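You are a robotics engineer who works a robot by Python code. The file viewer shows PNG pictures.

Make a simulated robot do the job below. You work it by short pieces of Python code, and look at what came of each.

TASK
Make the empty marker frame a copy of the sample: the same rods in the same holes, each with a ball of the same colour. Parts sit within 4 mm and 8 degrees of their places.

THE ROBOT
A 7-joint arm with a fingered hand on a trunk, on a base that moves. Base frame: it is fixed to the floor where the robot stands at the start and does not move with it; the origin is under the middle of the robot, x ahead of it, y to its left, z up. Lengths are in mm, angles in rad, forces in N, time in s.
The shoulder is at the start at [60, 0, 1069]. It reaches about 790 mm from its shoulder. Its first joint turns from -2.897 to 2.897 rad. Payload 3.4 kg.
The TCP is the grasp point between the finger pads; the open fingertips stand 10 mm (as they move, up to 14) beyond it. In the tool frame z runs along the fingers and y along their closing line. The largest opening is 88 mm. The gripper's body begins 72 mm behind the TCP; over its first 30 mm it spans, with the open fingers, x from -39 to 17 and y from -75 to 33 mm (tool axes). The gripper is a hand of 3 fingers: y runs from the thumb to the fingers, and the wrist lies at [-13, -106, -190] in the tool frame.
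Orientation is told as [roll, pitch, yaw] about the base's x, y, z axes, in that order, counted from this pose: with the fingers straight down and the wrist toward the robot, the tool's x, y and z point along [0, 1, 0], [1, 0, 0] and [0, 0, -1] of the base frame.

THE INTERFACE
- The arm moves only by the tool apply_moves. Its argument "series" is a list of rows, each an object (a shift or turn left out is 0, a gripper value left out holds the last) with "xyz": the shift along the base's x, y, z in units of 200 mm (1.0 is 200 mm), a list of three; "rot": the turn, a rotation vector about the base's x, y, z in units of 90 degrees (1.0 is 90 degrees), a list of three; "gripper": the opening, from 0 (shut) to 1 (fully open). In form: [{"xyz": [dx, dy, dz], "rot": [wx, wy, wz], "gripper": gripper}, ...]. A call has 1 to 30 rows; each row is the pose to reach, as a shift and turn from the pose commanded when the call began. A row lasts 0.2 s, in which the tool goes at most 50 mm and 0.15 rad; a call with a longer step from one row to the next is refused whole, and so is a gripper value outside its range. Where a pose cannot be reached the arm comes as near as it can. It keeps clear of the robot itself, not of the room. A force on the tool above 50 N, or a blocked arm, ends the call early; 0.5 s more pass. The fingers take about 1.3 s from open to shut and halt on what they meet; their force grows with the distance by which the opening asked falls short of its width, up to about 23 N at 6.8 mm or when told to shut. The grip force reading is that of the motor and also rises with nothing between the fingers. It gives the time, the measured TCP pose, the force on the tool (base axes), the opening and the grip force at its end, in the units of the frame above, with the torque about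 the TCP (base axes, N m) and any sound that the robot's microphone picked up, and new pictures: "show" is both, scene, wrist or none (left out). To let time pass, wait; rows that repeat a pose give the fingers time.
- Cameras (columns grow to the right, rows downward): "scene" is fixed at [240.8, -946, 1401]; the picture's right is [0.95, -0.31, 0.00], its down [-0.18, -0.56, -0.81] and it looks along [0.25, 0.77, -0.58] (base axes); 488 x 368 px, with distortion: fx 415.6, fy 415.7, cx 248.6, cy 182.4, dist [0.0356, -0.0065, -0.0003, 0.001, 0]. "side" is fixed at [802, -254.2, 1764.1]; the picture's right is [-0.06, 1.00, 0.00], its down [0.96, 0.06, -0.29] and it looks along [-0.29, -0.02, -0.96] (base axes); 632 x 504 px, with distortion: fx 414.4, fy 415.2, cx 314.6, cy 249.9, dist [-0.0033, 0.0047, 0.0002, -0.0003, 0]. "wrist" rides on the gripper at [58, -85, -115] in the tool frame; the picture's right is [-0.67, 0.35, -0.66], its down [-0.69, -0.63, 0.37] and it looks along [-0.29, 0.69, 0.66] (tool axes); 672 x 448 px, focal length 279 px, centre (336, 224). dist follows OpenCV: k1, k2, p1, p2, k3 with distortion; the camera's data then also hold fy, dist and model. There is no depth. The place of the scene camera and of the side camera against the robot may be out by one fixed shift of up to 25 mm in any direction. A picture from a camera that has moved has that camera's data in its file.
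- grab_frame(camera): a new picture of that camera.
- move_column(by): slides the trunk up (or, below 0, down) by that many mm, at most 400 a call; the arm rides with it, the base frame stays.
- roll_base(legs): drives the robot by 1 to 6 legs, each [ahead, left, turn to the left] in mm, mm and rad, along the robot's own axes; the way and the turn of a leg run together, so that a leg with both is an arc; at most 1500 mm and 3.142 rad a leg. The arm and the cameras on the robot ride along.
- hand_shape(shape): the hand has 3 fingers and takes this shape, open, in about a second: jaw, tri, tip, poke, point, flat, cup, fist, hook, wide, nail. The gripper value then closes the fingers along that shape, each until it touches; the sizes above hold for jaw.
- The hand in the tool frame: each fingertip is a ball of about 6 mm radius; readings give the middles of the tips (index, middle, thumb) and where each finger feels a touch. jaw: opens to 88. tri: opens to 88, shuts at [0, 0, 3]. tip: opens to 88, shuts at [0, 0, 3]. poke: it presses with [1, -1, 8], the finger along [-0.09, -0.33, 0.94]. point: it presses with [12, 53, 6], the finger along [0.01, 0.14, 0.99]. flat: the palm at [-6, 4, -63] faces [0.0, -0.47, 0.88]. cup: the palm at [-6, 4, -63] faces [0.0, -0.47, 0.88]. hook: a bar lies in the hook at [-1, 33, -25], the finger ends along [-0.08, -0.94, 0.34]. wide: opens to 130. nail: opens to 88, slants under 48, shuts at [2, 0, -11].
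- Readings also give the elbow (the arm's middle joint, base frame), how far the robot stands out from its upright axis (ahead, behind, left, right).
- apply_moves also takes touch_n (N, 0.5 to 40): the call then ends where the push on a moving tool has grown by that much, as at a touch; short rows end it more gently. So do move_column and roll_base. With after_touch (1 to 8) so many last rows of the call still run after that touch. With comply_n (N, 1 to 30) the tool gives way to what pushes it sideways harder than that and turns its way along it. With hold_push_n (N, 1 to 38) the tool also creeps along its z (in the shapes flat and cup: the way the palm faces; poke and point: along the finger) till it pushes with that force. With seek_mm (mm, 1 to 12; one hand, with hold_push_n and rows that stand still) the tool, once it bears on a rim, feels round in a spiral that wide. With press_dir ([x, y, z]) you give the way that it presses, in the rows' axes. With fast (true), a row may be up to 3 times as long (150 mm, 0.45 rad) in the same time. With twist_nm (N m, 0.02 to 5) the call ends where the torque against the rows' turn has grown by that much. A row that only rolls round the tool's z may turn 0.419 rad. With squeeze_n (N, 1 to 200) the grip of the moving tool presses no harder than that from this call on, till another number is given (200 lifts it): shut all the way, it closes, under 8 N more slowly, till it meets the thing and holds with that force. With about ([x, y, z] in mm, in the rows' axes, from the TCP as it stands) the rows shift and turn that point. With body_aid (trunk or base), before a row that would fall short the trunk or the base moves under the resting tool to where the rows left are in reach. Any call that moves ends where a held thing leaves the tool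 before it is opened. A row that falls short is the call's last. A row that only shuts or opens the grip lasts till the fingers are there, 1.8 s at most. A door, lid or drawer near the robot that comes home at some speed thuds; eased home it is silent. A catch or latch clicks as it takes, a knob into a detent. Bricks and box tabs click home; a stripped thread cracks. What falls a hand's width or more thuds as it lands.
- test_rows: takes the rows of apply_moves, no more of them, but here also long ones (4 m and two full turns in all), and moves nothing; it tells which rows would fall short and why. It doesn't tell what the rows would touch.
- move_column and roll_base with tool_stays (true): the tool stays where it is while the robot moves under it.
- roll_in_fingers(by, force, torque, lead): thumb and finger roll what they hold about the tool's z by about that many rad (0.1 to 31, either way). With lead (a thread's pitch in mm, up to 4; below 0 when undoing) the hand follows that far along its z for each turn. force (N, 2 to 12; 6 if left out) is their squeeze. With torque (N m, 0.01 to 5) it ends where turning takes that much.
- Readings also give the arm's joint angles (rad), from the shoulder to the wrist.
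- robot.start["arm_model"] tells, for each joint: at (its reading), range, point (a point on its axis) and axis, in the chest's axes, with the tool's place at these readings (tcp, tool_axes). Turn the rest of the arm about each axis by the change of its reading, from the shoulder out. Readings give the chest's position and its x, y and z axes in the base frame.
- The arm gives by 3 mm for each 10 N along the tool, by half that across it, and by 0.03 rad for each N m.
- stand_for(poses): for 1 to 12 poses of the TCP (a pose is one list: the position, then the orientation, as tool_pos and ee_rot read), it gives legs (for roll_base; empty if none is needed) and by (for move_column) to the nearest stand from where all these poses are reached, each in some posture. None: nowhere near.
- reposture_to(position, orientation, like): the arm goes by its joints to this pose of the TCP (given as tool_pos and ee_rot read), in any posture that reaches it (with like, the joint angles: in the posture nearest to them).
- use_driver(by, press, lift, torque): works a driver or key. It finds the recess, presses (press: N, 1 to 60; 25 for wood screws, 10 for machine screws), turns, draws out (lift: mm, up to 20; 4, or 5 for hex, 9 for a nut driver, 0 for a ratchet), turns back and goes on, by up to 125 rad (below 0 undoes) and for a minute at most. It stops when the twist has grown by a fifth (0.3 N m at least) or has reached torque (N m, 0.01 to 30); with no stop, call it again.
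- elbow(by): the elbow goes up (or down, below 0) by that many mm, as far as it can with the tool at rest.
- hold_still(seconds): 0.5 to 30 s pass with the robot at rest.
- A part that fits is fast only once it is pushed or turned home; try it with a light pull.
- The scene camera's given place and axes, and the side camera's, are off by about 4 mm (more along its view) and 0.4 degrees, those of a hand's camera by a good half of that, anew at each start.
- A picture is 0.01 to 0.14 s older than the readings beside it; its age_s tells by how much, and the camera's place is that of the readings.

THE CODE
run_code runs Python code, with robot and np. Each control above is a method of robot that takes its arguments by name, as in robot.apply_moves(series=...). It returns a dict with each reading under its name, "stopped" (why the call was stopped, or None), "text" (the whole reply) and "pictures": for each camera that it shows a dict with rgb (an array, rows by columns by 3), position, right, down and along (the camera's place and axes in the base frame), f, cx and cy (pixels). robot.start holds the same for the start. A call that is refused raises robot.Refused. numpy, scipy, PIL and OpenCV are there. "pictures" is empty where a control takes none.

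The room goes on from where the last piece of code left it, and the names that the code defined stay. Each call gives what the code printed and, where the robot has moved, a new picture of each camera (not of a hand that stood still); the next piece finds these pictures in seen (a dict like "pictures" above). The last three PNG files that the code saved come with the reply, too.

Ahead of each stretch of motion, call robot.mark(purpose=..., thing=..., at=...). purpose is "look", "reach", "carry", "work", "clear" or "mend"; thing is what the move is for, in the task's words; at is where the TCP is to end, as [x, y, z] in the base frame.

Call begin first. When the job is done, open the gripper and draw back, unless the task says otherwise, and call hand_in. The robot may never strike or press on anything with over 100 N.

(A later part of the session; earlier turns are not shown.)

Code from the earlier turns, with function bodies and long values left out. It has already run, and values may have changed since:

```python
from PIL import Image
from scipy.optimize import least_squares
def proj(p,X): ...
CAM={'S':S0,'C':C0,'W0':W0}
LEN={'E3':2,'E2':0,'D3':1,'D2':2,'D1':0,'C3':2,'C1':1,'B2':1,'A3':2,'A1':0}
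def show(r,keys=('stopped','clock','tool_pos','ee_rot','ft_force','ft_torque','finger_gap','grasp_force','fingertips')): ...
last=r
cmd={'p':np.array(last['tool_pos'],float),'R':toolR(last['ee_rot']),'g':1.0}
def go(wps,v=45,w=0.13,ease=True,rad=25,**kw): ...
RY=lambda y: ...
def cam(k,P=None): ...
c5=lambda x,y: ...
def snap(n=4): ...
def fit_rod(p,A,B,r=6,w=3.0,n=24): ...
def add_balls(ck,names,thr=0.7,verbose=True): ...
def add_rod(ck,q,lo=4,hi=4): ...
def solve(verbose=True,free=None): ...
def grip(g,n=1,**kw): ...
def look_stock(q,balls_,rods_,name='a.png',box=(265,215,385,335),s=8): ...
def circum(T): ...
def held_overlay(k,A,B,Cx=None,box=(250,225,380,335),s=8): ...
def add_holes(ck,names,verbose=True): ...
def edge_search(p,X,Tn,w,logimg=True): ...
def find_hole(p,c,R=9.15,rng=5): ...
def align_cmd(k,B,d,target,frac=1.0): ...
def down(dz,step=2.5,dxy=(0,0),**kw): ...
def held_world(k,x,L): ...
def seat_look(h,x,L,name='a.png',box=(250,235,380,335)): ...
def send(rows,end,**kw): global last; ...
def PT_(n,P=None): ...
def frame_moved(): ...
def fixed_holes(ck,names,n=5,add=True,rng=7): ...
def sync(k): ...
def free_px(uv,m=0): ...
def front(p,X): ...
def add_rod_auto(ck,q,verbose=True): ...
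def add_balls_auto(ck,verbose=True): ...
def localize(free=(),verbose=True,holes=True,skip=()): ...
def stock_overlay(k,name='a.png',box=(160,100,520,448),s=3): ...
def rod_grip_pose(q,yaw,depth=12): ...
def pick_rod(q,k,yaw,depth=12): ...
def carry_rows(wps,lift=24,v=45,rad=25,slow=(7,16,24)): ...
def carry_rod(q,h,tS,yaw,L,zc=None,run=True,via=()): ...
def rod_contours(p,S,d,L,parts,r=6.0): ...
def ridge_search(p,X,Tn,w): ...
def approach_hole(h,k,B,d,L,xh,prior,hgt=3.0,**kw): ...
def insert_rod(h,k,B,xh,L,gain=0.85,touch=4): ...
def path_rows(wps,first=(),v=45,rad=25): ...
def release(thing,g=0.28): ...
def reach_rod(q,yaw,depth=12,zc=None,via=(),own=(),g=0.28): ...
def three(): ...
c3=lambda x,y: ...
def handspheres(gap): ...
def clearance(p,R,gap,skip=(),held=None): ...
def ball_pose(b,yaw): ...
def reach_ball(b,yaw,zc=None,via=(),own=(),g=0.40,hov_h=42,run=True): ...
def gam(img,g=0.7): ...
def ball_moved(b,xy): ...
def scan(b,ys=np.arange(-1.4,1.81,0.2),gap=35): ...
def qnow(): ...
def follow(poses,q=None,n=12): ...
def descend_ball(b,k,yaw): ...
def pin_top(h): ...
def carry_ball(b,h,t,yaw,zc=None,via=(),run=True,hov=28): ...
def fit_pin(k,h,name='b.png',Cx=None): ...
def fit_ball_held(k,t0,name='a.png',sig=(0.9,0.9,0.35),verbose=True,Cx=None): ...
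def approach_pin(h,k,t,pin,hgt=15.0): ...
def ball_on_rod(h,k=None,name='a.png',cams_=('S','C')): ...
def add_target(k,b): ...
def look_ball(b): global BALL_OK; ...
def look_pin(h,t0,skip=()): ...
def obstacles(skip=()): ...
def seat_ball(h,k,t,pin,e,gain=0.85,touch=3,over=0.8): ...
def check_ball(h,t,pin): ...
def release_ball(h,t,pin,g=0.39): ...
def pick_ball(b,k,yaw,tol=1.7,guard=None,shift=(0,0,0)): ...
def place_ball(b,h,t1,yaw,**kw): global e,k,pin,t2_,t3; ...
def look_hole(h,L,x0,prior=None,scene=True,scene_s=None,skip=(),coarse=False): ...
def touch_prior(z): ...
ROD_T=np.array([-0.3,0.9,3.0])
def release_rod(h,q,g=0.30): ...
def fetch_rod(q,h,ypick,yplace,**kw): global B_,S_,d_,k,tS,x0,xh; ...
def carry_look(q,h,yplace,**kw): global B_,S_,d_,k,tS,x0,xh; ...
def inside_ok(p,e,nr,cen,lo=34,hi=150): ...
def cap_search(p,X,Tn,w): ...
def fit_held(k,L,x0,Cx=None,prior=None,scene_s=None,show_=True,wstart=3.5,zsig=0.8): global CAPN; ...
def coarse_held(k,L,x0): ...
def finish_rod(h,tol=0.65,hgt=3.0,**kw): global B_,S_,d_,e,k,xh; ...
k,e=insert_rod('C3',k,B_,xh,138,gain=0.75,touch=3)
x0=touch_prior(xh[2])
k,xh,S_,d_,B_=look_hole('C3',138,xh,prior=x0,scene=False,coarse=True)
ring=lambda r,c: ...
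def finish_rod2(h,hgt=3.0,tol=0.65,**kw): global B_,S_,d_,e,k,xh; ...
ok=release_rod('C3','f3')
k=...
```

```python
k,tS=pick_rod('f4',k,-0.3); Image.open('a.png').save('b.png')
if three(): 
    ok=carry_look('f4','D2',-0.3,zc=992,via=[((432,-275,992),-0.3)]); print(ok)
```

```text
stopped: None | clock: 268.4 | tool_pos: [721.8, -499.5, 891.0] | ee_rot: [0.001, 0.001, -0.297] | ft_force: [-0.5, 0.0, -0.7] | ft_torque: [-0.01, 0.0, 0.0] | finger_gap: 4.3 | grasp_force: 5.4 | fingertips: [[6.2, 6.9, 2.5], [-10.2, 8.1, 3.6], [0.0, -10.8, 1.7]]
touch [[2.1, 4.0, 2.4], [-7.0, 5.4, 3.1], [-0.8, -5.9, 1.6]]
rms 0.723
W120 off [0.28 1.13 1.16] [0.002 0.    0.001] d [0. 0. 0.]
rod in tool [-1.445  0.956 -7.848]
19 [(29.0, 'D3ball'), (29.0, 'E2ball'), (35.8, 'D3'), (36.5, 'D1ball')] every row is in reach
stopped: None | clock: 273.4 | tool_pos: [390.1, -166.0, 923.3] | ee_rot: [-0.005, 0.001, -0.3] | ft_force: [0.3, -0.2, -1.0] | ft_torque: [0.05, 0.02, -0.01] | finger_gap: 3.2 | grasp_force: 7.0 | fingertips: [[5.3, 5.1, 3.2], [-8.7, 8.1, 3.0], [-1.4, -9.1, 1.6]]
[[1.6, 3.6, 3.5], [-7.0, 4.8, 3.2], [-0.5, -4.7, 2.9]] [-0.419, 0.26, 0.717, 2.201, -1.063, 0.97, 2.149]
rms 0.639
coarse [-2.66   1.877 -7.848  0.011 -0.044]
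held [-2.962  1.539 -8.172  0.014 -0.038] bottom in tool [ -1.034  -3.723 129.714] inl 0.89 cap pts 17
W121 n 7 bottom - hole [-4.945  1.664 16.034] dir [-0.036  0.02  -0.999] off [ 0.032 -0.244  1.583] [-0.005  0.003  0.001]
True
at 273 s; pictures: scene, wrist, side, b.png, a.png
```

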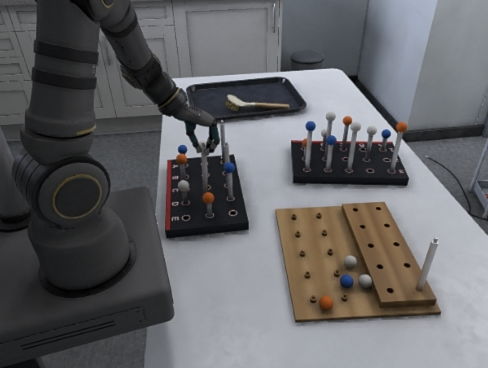

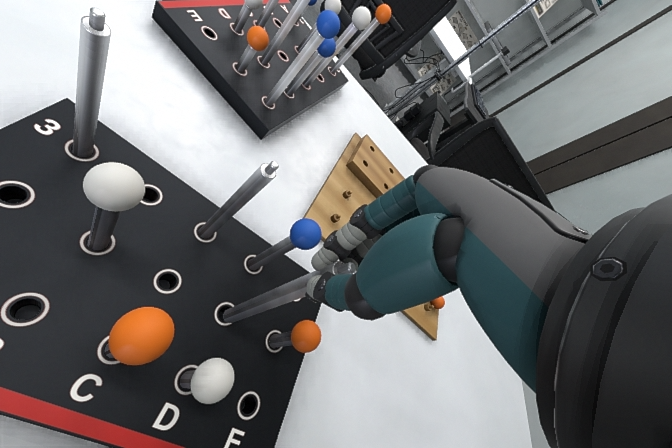

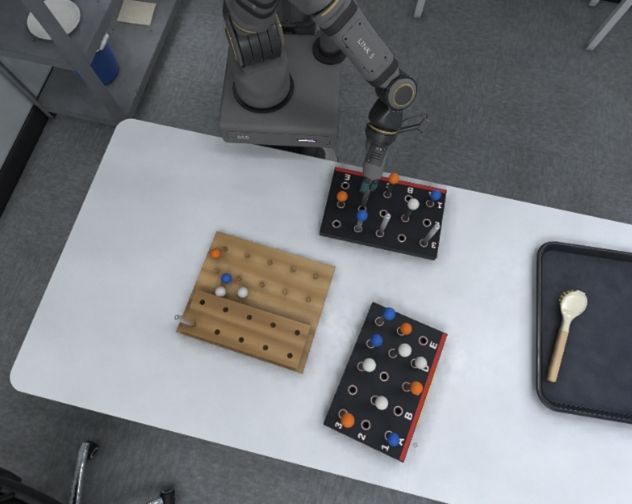

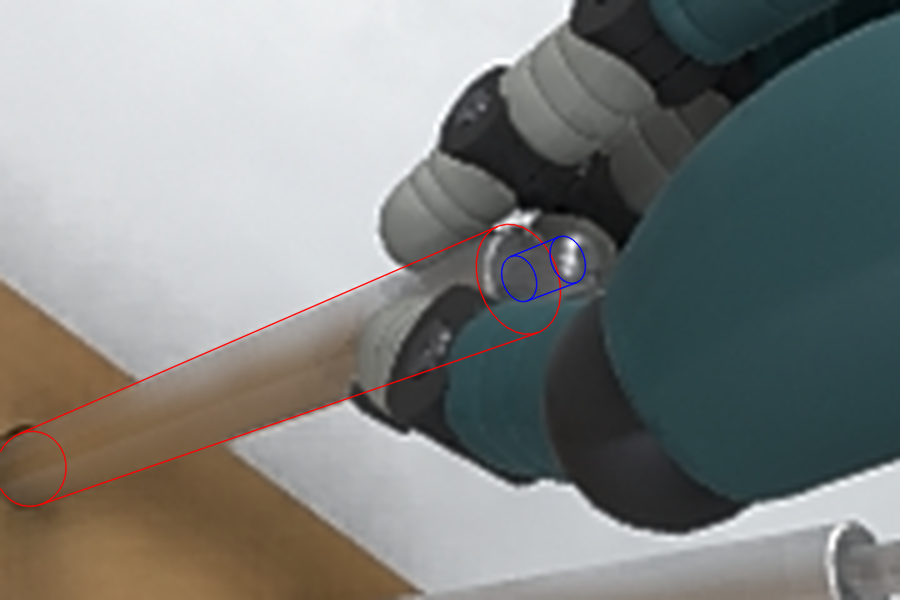

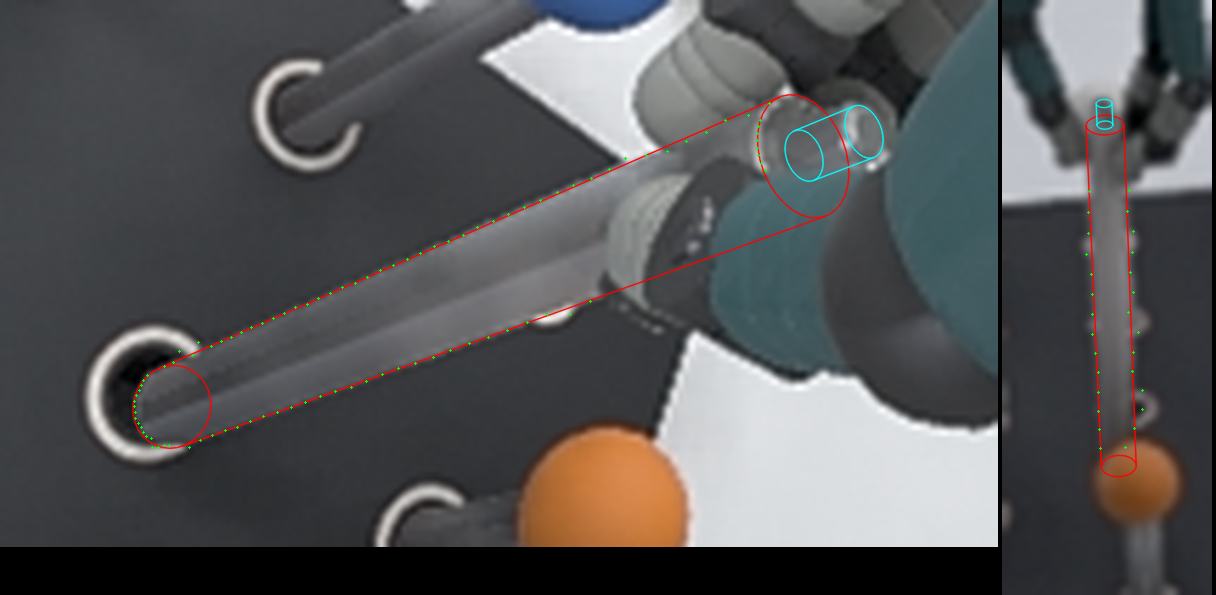

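```python
from scipy.ndimage import map_coordinates
def ring_off(k,h,B=None,S=None):
    pw=cam(k); G=np.asarray(CAM[k]['rgb'],float).mean(2); hh=PT_('h'+h); pts=[]
    rr=np.arange(6.5,12.1,0.1)
    for a in np.linspace(0,2*np.pi,72,endpoint=False):
        X=hh+np.c_[rr*np.cos(a),rr*np.sin(a),0*rr]; uv=proj(pw,X); v=map_coordinates(G,[uv[:,1]-0.5,uv[:,0]-0.5],order=3)
        i=v.argmax()
        if 8<i<len(rr)-8 and v[i]>140 and max(v[0],v[-1])<0.55*v[i]:
            w=np.maximum(v-0.6*v[i],0); r=(w*rr).sum()/w.sum(); pts.append((r*np.cos(a),r*np.sin(a)))
    pts=np.array(pts); f=least_squares(lambda x:np.hypot(*(pts-x[:2]).T)-x[2],[0,0,9.],loss='soft_l1',f_scale=0.1)
    return f.x.round(2),len(pts)
for h in ['D2','C2','B3','E1','B1','A2','C3','D3','B2']:
    try: print(h,ring_off(k,h))
    except Exception as ex: print(h,'x')
```

```text
D2 (array([ 0.02, -0.03,  9.19]), 51)
C2 (array([0.02, 0.01, 9.17]), 72)
B3 (array([0.02, 0.02, 9.17]), 48)
E1 (array([0.02, 0.01, 9.16]), 72)
B1 (array([0.01, 0.  , 9.18]), 72)
A2 (array([0.03, 0.02, 9.17]), 52)
C3 (array([0.01, 0.01, 9.19]), 55)
D3 (array([ 0.02, -0.  ,  9.18]), 53)
B2 (array([ 0.02, -0.  ,  9.21]), 55)
at 273 s; pictures: none, as the robot has not moved
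```

```python
ok=finish_rod2('D2',scene_s=(25,100)); print(ok)
```

```text
stopped: None | clock: 274.6 | tool_pos: [391.5, -163.3, 908.4] | ee_rot: [-0.008, -0.037, -0.297] | ft_force: [-0.1, 0.1, -0.3] | ft_torque: [-0.03, -0.01, 0.03] | finger_gap: 3.4 | grasp_force: 7.6 | fingertips: [[5.3, 4.8, 2.7], [-10.0, 6.6, 2.3], [-0.3, -9.1, 1.8]]
rms 0.73
held [-2.685  1.517 -8.404 -0.004 -0.029] bottom in tool [ -3.283  -2.541 129.535] inl 0.92 cap pts 18
W122 n 6 bottom - hole [ 0.961 -1.743  2.37 ] dir [ 0.002 -0.014 -1.   ] off [ 0.591 -0.002 -0.855] [ 0.006  0.001 -0.001]
stopped: None | clock: 275.1 | tool_pos: [389.5, -165.3, 908.3] | ee_rot: [-0.001, -0.027, -0.301] | ft_force: [0.1, 0.7, -0.8] | ft_torque: [0.02, 0.02, 0.02] | finger_gap: 3.4 | grasp_force: 7.4 | fingertips: [[5.3, 4.8, 2.7], [-10.0, 6.6, 2.3], [-0.3, -9.1, 1.8]]
rms 0.644
held [-2.383  1.539 -8.635 -0.011 -0.03 ] bottom in tool [ -3.912  -2.583 129.295] inl 0.91 cap pts 17
W123 n 6 bottom - hole [-0.993 -2.114  2.031] dir [-0.005 -0.012 -1.   ] off [-0.525 -0.524 -0.028] [-0.006  0.003 -0.001]
stopped: None | clock: 275.8 | tool_pos: [390.4, -164.6, 909.4] | ee_rot: [0.018, -0.03, -0.301] | ft_force: [-0.5, 0.5, -0.2] | ft_torque: [-0.02, -0.03, 0.01] | finger_gap: 3.4 | grasp_force: 7.2 | fingertips: [[5.3, 4.8, 2.7], [-10.0, 6.6, 2.3], [-0.3, -9.1, 1.8]]
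rms 0.665
held [-2.239  1.3   -8.99  -0.011 -0.027] bottom in tool [ -3.713  -2.471 128.951] inl 0.91 cap pts 18
W124 n 6 bottom - hole [0.52  1.68  2.839] dir [ 0.003  0.006 -1.   ] off [0.404 1.023 0.702] [ 0.006 -0.001  0.001]
NOT INSERTED
False
at 276 s; pictures: scene, wrist, side, a.png, b.png
```

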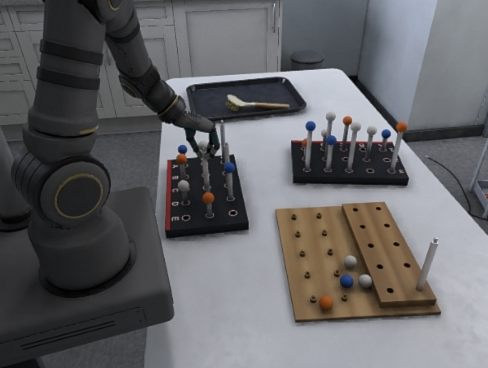

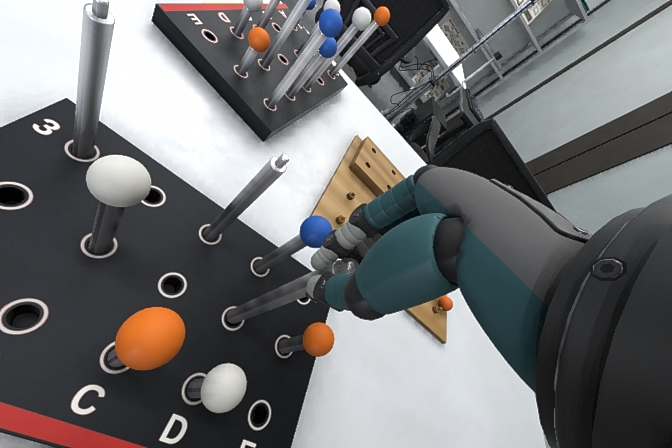

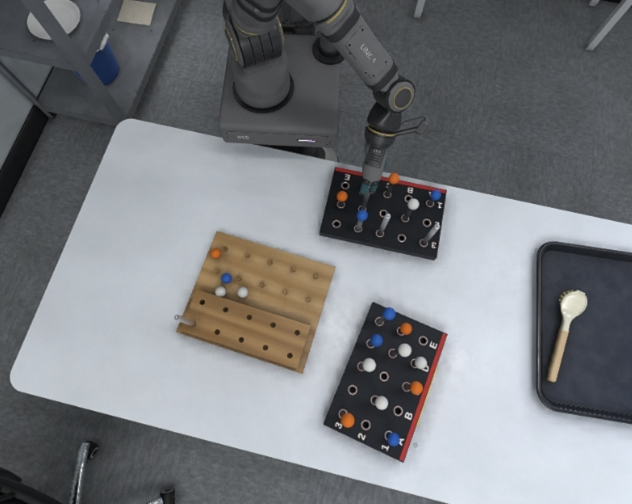

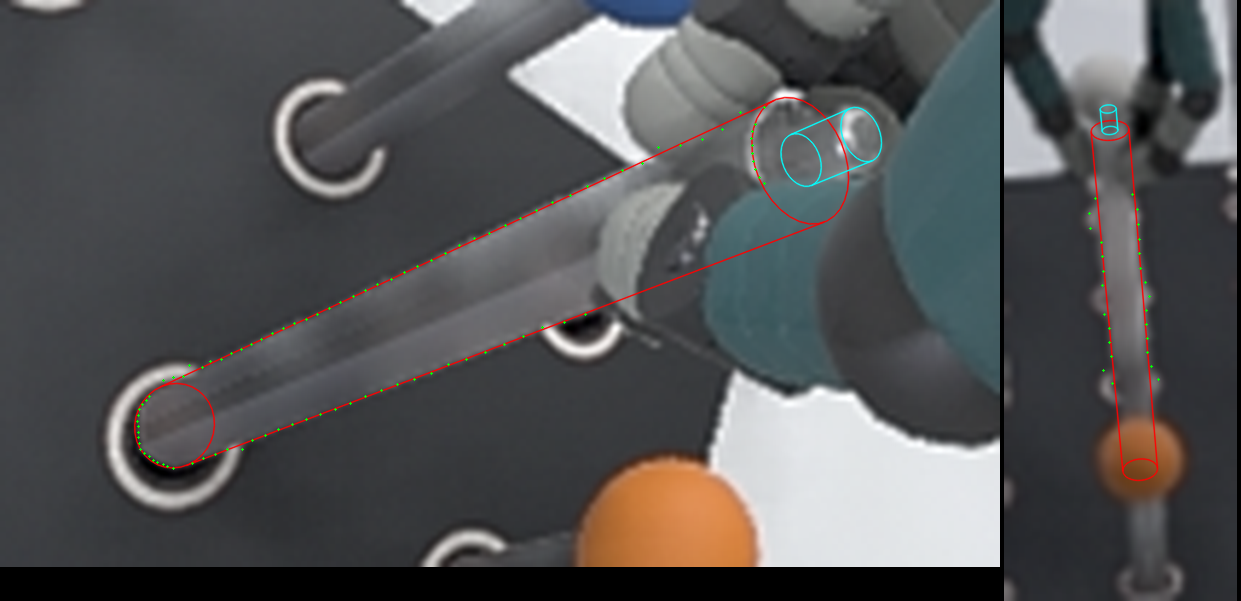

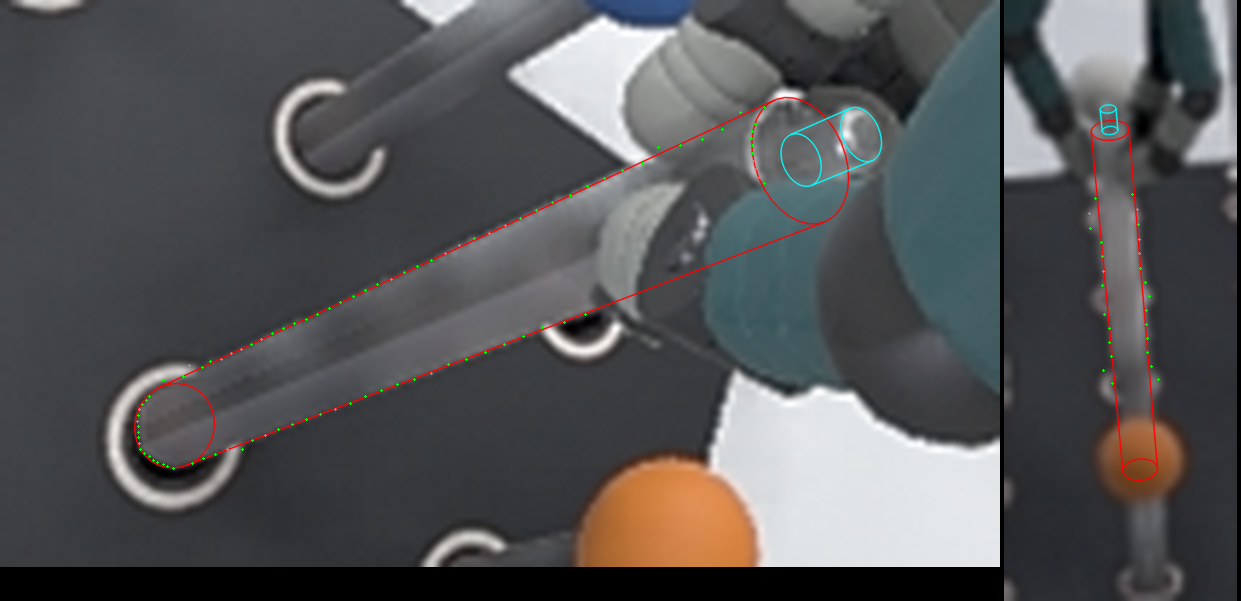

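```python
def nudge_insert(h,gain=0.75,n=3,**kw):
    global k,xh,S_,d_,B_,e
    L=58+40*LEN[h]; hh=PT_('h'+h)
    for it in range(n):
        e=B_-hh; sync(k)
        r=go([(cmd['p']+np.r_[-gain*e[:2],1.6-e[2]],cmd['R'],None)],v=8,w=0.04); show(r)
        k,xh,S_,d_,B_=look_hole(h,L,xh,prior=x0,**kw); Image.open('a.png').save('b.png'); e=B_-hh
        if CAPN<9: print('poor fit'); return False
        if np.hypot(*e[:2])<0.7 and np.hypot(*d_[:2])<0.025:
            k,e=insert_rod(h,k,B_,xh,L,gain=0.55,touch=3); return e[2]<-17.3
        gain=0.6
    print('NOT INSERTED'); return False
ok=nudge_insert('D2',scene_s=(25,100)); print(ok)
```

```text
stopped: None | clock: 276.3 | tool_pos: [389.9, -165.2, 907.0] | ee_rot: [0.018, -0.03, -0.301] | ft_force: [0.2, -0.6, -0.4] | ft_torque: [0.0, -0.02, 0.01] | finger_gap: 3.4 | grasp_force: 7.3 | fingertips: [[5.3, 4.8, 2.7], [-10.0, 6.6, 2.3], [-0.3, -9.1, 1.8]]
rms 0.679
held [-2.361  1.489 -8.639 -0.012 -0.03 ] bottom in tool [ -3.993  -2.594 129.291] inl 0.93 cap pts 18
W125 n 6 bottom - hole [0.362 0.29  1.002] dir [ 0.001  0.006 -1.   ] off [ 0.345  0.097 -0.25 ] [ 0.    -0.001 -0.   ]
stopped: None | clock: 278.6 | tool_pos: [389.4, -165.9, 888.2] | ee_rot: [0.018, -0.03, -0.301] | ft_force: [-0.1, 0.3, 1.0] | ft_torque: [-0.02, -0.03, 0.01] | finger_gap: 3.6 | grasp_force: 6.6 | fingertips: [[5.3, 4.8, 2.7], [-10.0, 6.6, 2.3], [-0.3, -9.1, 1.8]]
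[[1.9, 3.0, 3.1], [-6.7, 5.2, 2.6], [-0.9, -4.4, 2.4]]
rms 0.684
W126 shoulder [ -1.191  -0.829 119.639] bottom [ -0.999   0.047 -18.358] off [-1.149 -0.188  0.844]
True
at 279 s; pictures: scene, wrist, side, b.png, a.png
```

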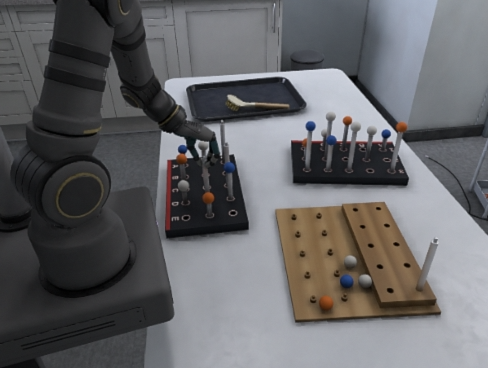

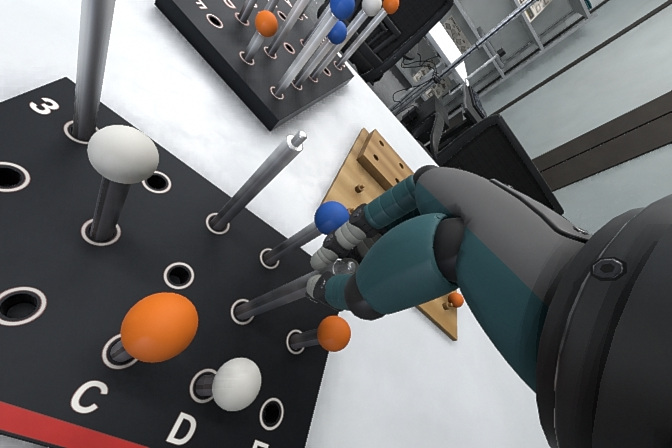

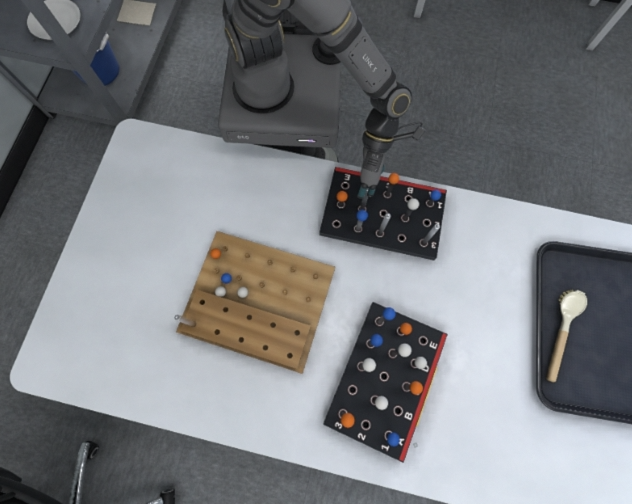

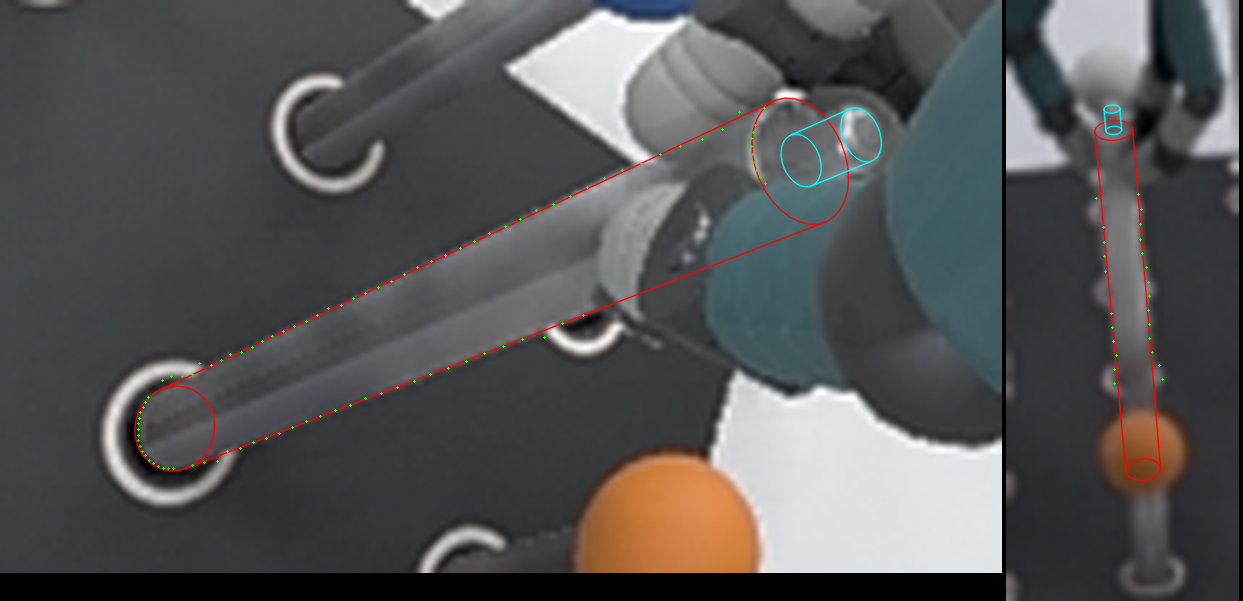

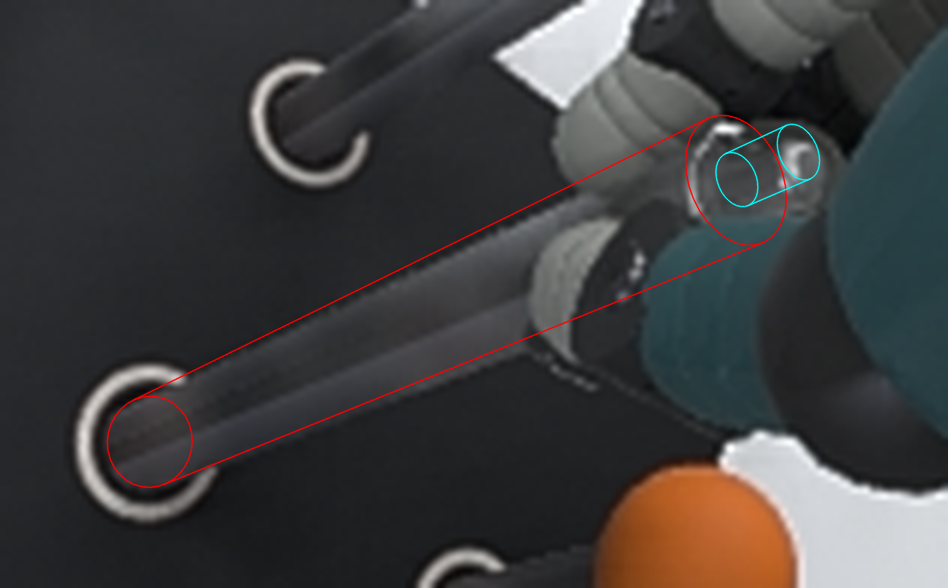

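```python
ok=release_rod('D2','f4')
if ok: k=reach_rod('f5',-0.35,own=['D2'],zc=948); print(last['joint angles'])
```

```text
stopped: None | clock: 280.0 | tool_pos: [389.7, -166.2, 887.8] | ee_rot: [0.018, -0.03, -0.301] | ft_force: [-0.2, -0.3, 0.0] | ft_torque: [-0.02, 0.01, 0.0] | finger_gap: 25.7 | grasp_force: 0.1 | fingertips: [[5.5, 19.6, 3.0], [-8.7, 19.3, 3.3], [-0.8, -19.2, 1.8]]
rms 0.67
free True rod in tool [-1.004  2.001 -9.416]
15 [(11.0, 'f5'), (21.3, 'D3ball'), (34.0, 'D3'), (46.0, 'C1ball')] [(0.4, 'D2'), (23.6, 'D3ball'), (36.3, 'D3'), (51.8, 'C3')] every row is in reach
stopped: None | clock: 284.4 | tool_pos: [705.5, -558.8, 917.1] | ee_rot: [-0.003, -0.007, -0.349] | ft_force: [0.0, 0.4, 0.5] | ft_torque: [-0.01, 0.02, 0.03] | finger_gap: 25.8 | grasp_force: 0.1 | fingertips: [[5.5, 19.6, 3.0], [-9.6, 17.9, 3.1], [0.2, -20.0, 1.9]]
w4 [ 0.2 -1. ] | f5 [-0.7 -0.6 -0.1] [19, 22] True | W128 []
rms 0.388
W128 off [-0.94  0.1  -0.97] [-0.004 -0.004 -0.001] d [-0.454 -0.1    0.028]
rod in tool [-0.023  1.72  18.042]
[0.497, 0.731, 0.391, 1.457, -0.777, 0.431, 0.688]
at 284 s; pictures: scene, wrist, side, c.png, b.png
```

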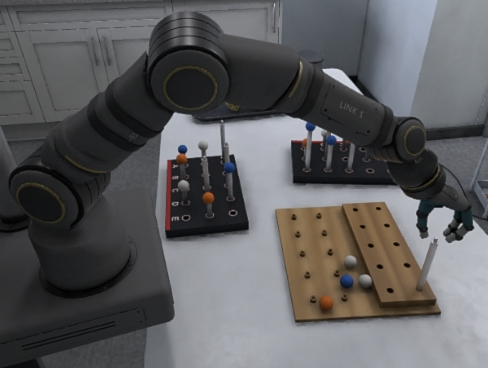

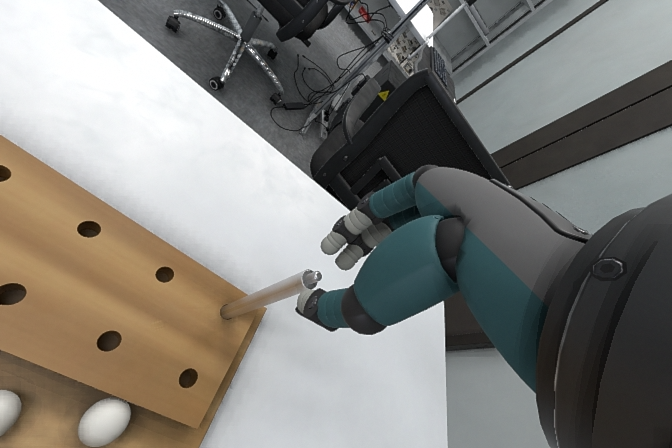

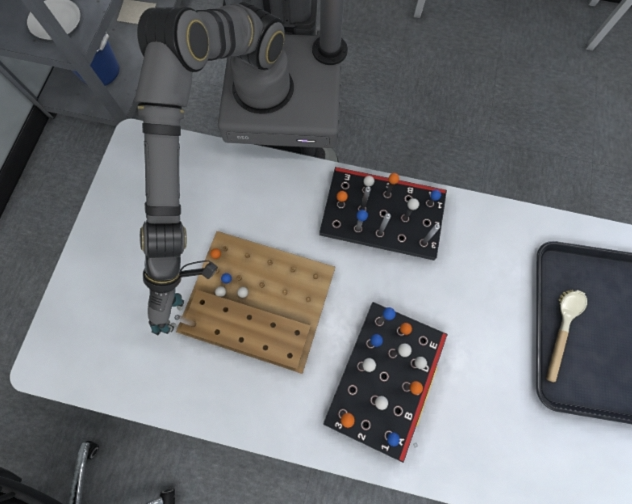

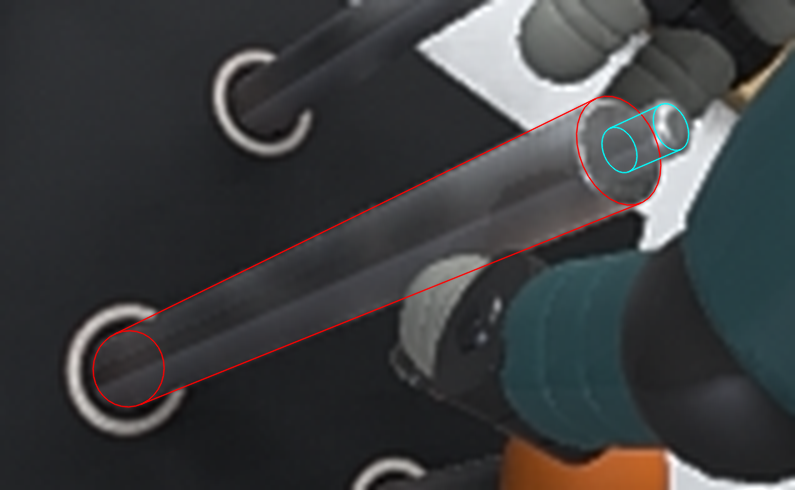

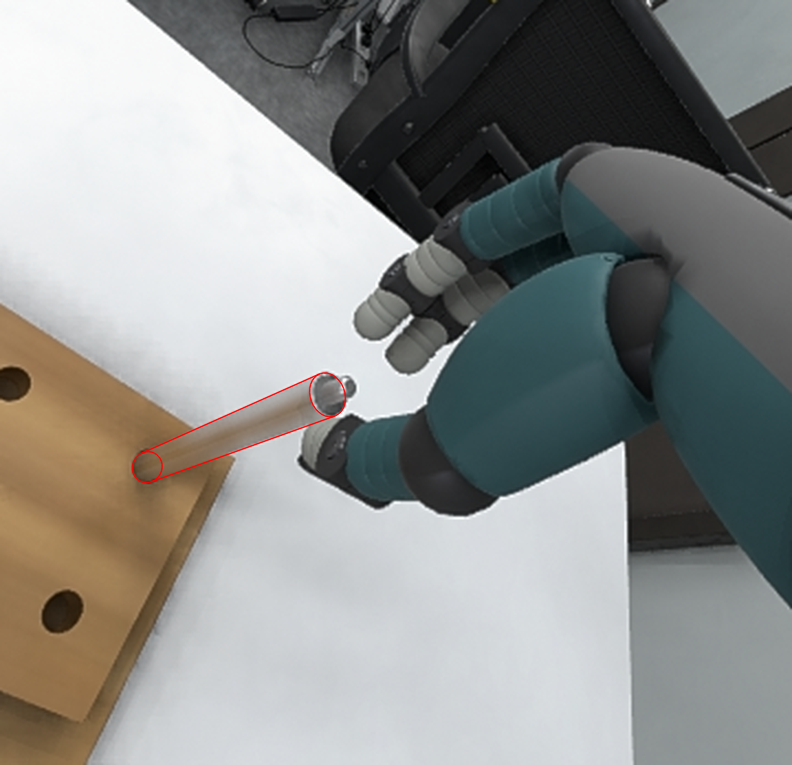

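```python
ok=fetch_rod('f5','E3',-0.35,-0.1); print(ok)
for h in ['E3','D3','E2','C2']:
    try: print(h,ring_off(k,h))
    except Exception as ex: print(h,'x')
```

```text
stopped: None | clock: 287.1 | tool_pos: [708.9, -557.4, 889.3] | ee_rot: [-0.004, 0.004, -0.348] | ft_force: [-0.5, 0.8, 0.9] | ft_torque: [-0.01, 0.01, 0.01] | finger_gap: 5.7 | grasp_force: 5.2 | fingertips: [[5.8, 6.6, 2.8], [-8.8, 7.9, 3.6], [0.0, -10.1, 2.2]]
touch [[2.8, 3.4, 3.3], [-6.3, 5.0, 3.2], [0.2, -4.5, 1.8]]
rms 0.723
W129 off [ 2.63  1.07 -0.72] [-0.002  0.006  0.001] d [0. 0. 0.]
rod in tool [-2.239 -1.257 -9.708]
16 [(35.4, 'w3'), (36.5, 'E2ball'), (37.5, 'D3ball'), (42.7, 'w4')] every row is in reach
stopped: None | clock: 291.8 | tool_pos: [435.9, -230.4, 919.8] | ee_rot: [-0.003, 0.005, -0.101] | ft_force: [0.4, -0.1, 0.2] | ft_torque: [0.02, -0.01, -0.03] | finger_gap: 4.5 | grasp_force: 5.0 | fingertips: [[5.8, 6.6, 2.8], [-10.1, 6.4, 2.1], [2.7, -10.2, 1.8]]
[[1.6, 3.8, 3.1], [-6.7, 3.9, 3.0], [0.2, -6.4, 3.6]] [-0.152, 0.086, 0.665, 2.388, -1.18, 0.593, 1.892]
rms 0.609
coarse [-2.024  0.783 -9.708  0.027 -0.034]
held [-2.18   1.014 -8.755  0.027 -0.034] bottom in tool [  1.539  -3.651 129.116] inl 0.94 cap pts 18
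W130 n 8 bottom - hole [-3.776  3.304 13.501] dir [-0.037  0.028 -0.999] off [ 2.027 -0.128  0.306] [-0.002  0.006 -0.002]
True
E3 (array([-0.  , -0.09,  9.19]), 54)
D3 (array([ 0.01, -0.06,  9.21]), 55)
E2 (array([-0.03, -0.11,  9.21]), 40)
C2 (array([-0.02,  0.01,  9.18]), 72)
at 292 s; pictures: scene, wrist, side, b.png, a.png
```

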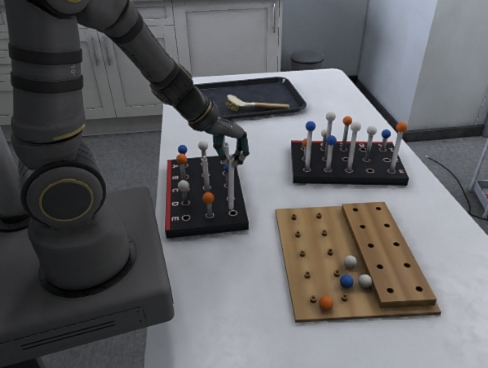

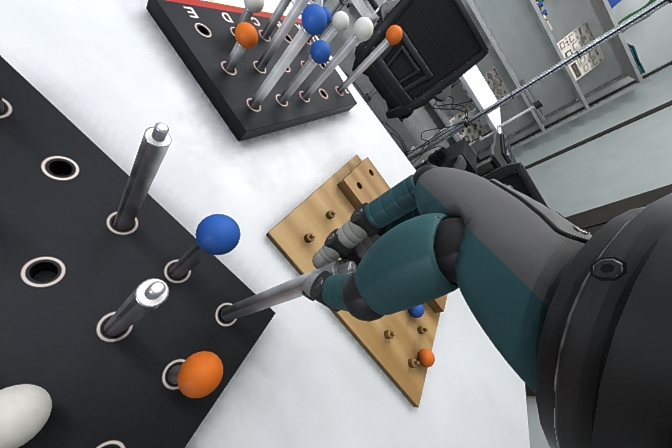

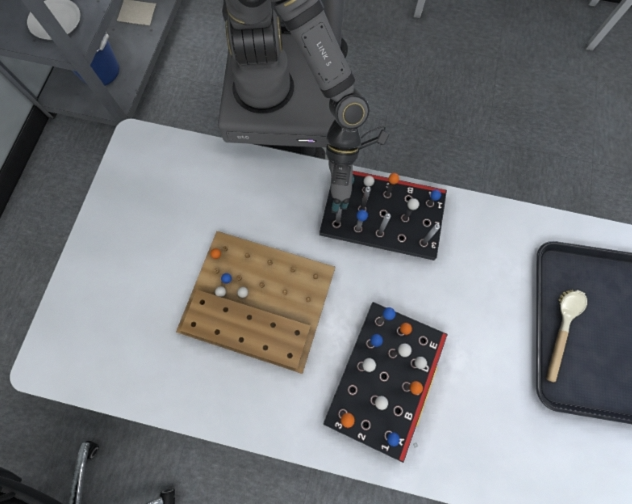

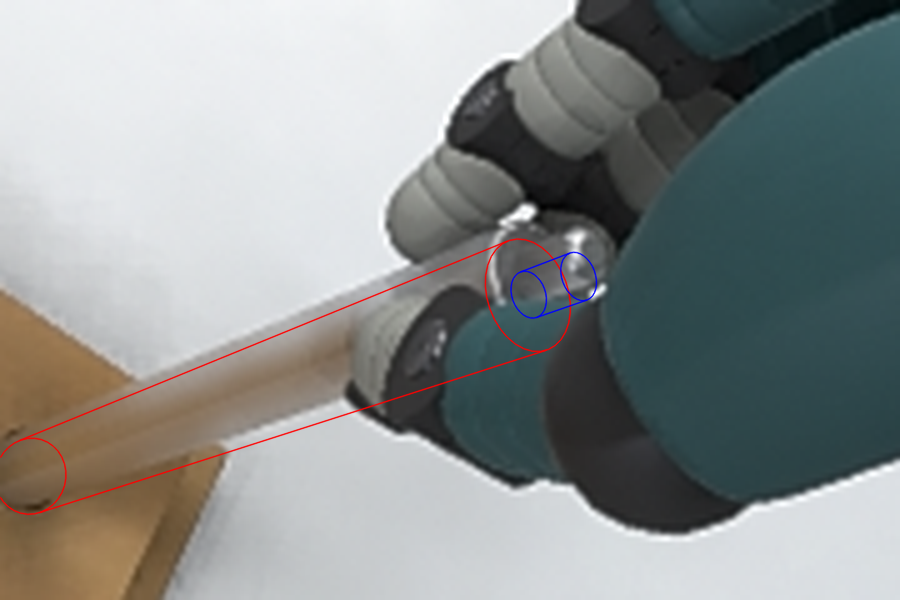

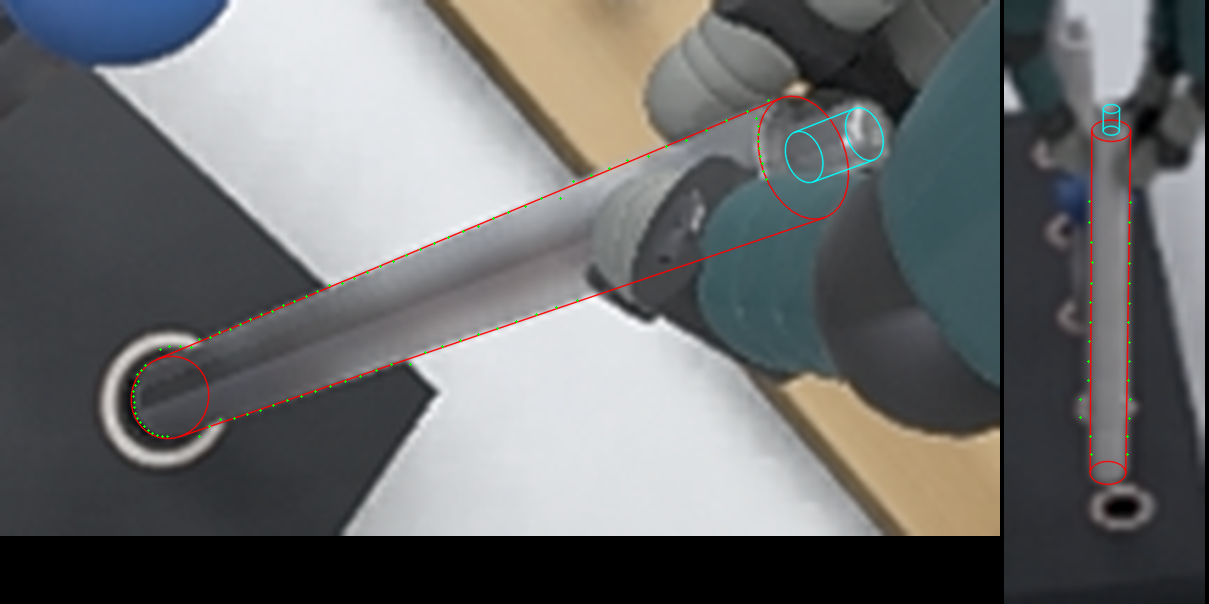

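```python
x0=touch_prior(xh[2])
k,xh,S_,d_,B_=approach_hole('E3',k,B_,d_,138,xh,x0,hgt=2.8); Image.open('a.png').save('b.png'); e=B_-PT_('hE3')
if CAPN>=9 and np.hypot(*d_[:2])<0.025:
    if np.hypot(*e[:2])<0.65:
        k,e=insert_rod('E3',k,B_,xh,138,gain=0.55,touch=3); ok=e[2]<-17.3
    else: ok=nudge_insert('E3')
    print(ok)
```

```text
stopped: None | clock: 293.0 | tool_pos: [434.7, -230.4, 907.9] | ee_rot: [-0.026, -0.038, -0.1] | ft_force: [-1.0, 0.0, -0.4] | ft_torque: [0.01, 0.02, -0.01] | finger_gap: 3.3 | grasp_force: 4.8 | fingertips: [[5.1, 6.4, 2.7], [-10.0, 7.0, 4.4], [0.2, -10.0, 2.0]]
rms 0.647
held [-2.404  1.401 -8.913  0.026 -0.05 ] bottom in tool [  1.169  -5.478 128.869] inl 0.95 cap pts 18
W131 n 8 bottom - hole [-1.297 -0.491  3.1  ] dir [-0.011  0.002 -1.   ] off [-0.154 -0.439  0.112] [ 0.001 -0.006 -0.001]
stopped: None | clock: 293.7 | tool_pos: [435.2, -229.3, 908.0] | ee_rot: [-0.026, -0.038, -0.1] | ft_force: [-0.4, 0.5, 0.2] | ft_torque: [0.0, 0.0, 0.01] | finger_gap: 3.3 | grasp_force: 6.0 | fingertips: [[5.1, 6.4, 2.7], [-8.8, 7.2, 4.1], [0.2, -10.0, 2.0]]
rms 0.652
held [-2.424  1.58  -8.689  0.027 -0.056] bottom in tool [  1.363  -6.15  129.043] inl 0.96 cap pts 18
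W132 n 7 bottom - hole [-1.794  0.292  1.697] dir [-0.017  0.003 -1.   ] off [-0.763  0.28   0.3  ] [-0.001  0.001  0.001]
stopped: None | clock: 294.5 | tool_pos: [436.1, -229.5, 907.0] | ee_rot: [-0.023, -0.039, -0.102] | ft_force: [-0.4, 0.1, -1.1] | ft_torque: [-0.01, 0.0, -0.01] | finger_gap: 3.9 | grasp_force: 6.8 | fingertips: [[5.1, 6.4, 2.7], [-8.8, 7.2, 4.1], [0.2, -10.0, 2.0]]
rms 0.65
held [-2.822  1.505 -8.501  0.037 -0.047] bottom in tool [  2.214  -5.    129.254] inl 0.95 cap pts 18
W133 n 7 bottom - hole [0.987 1.084 1.224] dir [-0.007  0.012 -1.   ] off [ 0.434  0.121 -0.186] [ 0.001 -0.    -0.   ]
stopped: None | clock: 295.1 | tool_pos: [436.1, -231.2, 907.7] | ee_rot: [-0.023, -0.039, -0.102] | ft_force: [0.4, -0.7, -1.1] | ft_torque: [-0.01, 0.04, -0.03] | finger_gap: 3.9 | grasp_force: 6.4 | fingertips: [[5.1, 6.4, 2.7], [-8.8, 7.2, 4.1], [0.2, -10.0, 2.0]]
rms 0.633
held [-2.739  1.433 -8.647  0.035 -0.047] bottom in tool [  2.141  -5.106 129.111] inl 0.97 cap pts 18
W134 n 8 bottom - hole [0.243 0.513 2.037] dir [-0.007  0.011 -1.   ] off [-0.042  0.044  0.298] [ 0.001 -0.    -0.   ]
stopped: stopped in row 5: the force on the tool changed by as much as was asked; the commanded pose now lies on the row's line, as far along as the tool got | clock: 296.5 | tool_pos: [436.4, -232.1, 907.0] | ee_rot: [-0.026, -0.039, -0.1] | ft_force: [0.4, 0.4, 0.0] | ft_torque: [0.0, 0.01, 0.01] | finger_gap: 4.1 | grasp_force: 6.4 | fingertips: [[5.1, 6.4, 2.7], [-8.3, 7.5, 3.0], [0.2, -10.0, 2.0]]
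[[1.3, 4.1, 3.3], [-6.4, 3.6, 3.1], [0.2, -6.1, 2.5]]
rms 0.696
W135 shoulder [  1.47   -2.112 138.371] bottom [ 0.431 -0.635  0.383] off [ 0.351 -0.769 -0.315]
False
at 297 s; pictures: scene, wrist, side, b.png, a.png
```

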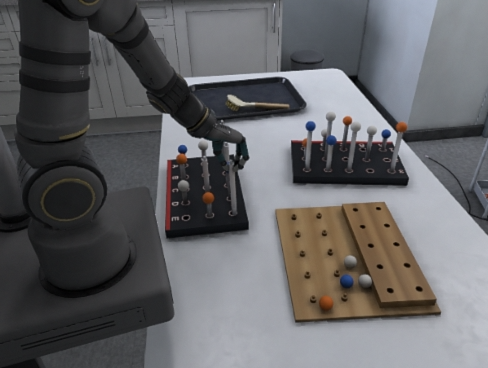

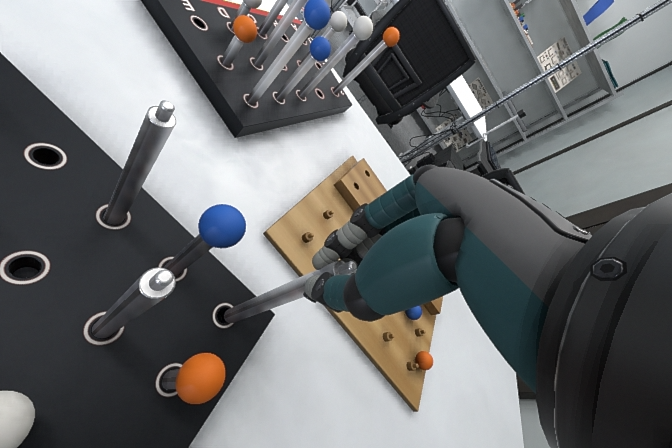

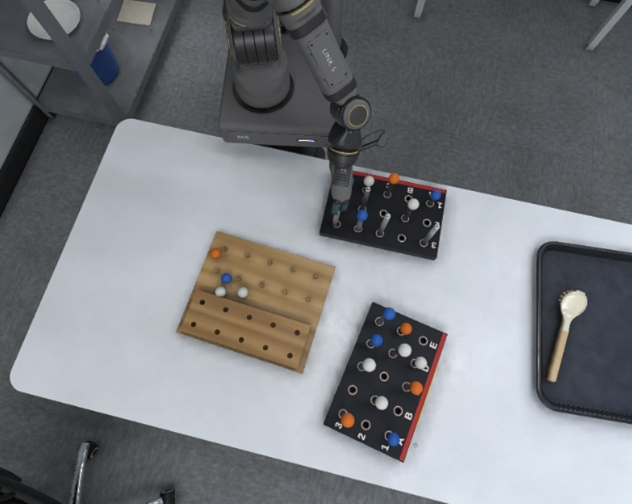

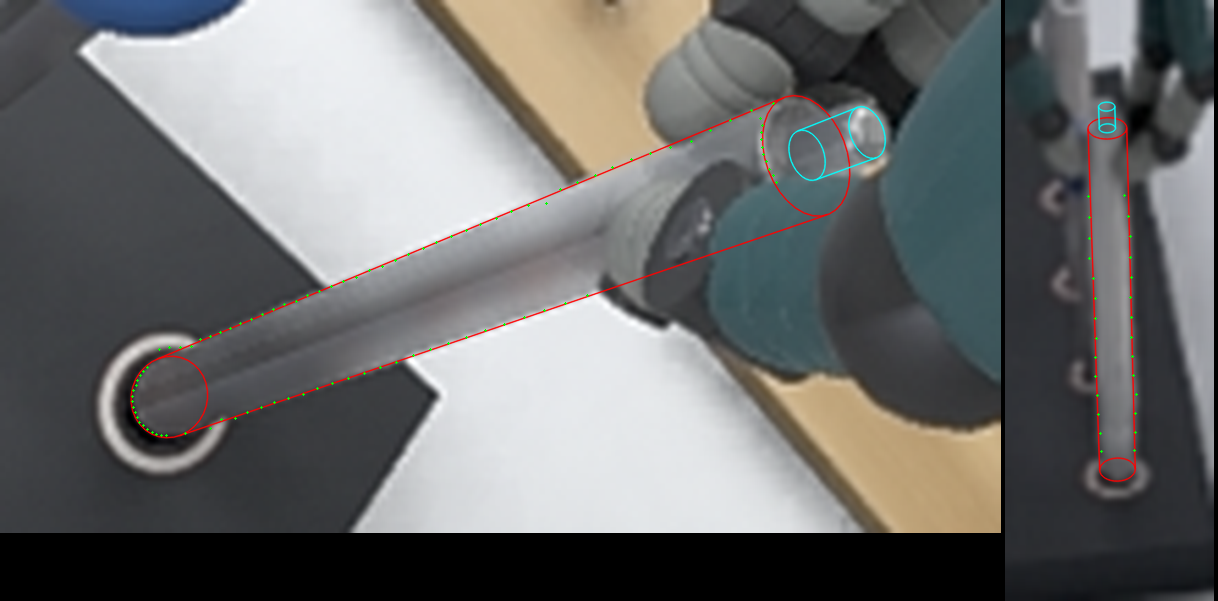

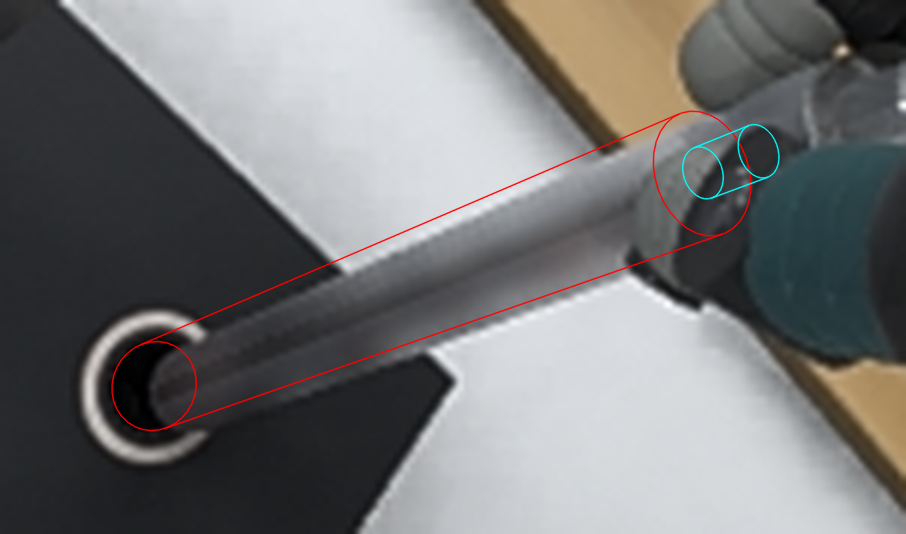

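```python
x0=touch_prior(xh[2]); print(x0)
k,xh,S_,d_,B_=look_hole('E3',138,xh,prior=x0,coarse=True)
```

```text
[-1.489  0.383 -8.647  0.     0.   ]
rms 0.617
coarse [-2.341  1.272 -8.647  0.001 -0.034]
held [-2.513  1.19  -9.075  0.007 -0.034] bottom in tool [ -1.549  -3.486 128.842] inl 0.92 cap pts 16
W136 n 7 bottom - hole [ 1.684 -4.453  0.851] dir [ 0.003 -0.019 -1.   ] off [ 0.389 -0.73  -0.274] [-0.001  0.     0.001]
at 297 s; pictures: a.png
```

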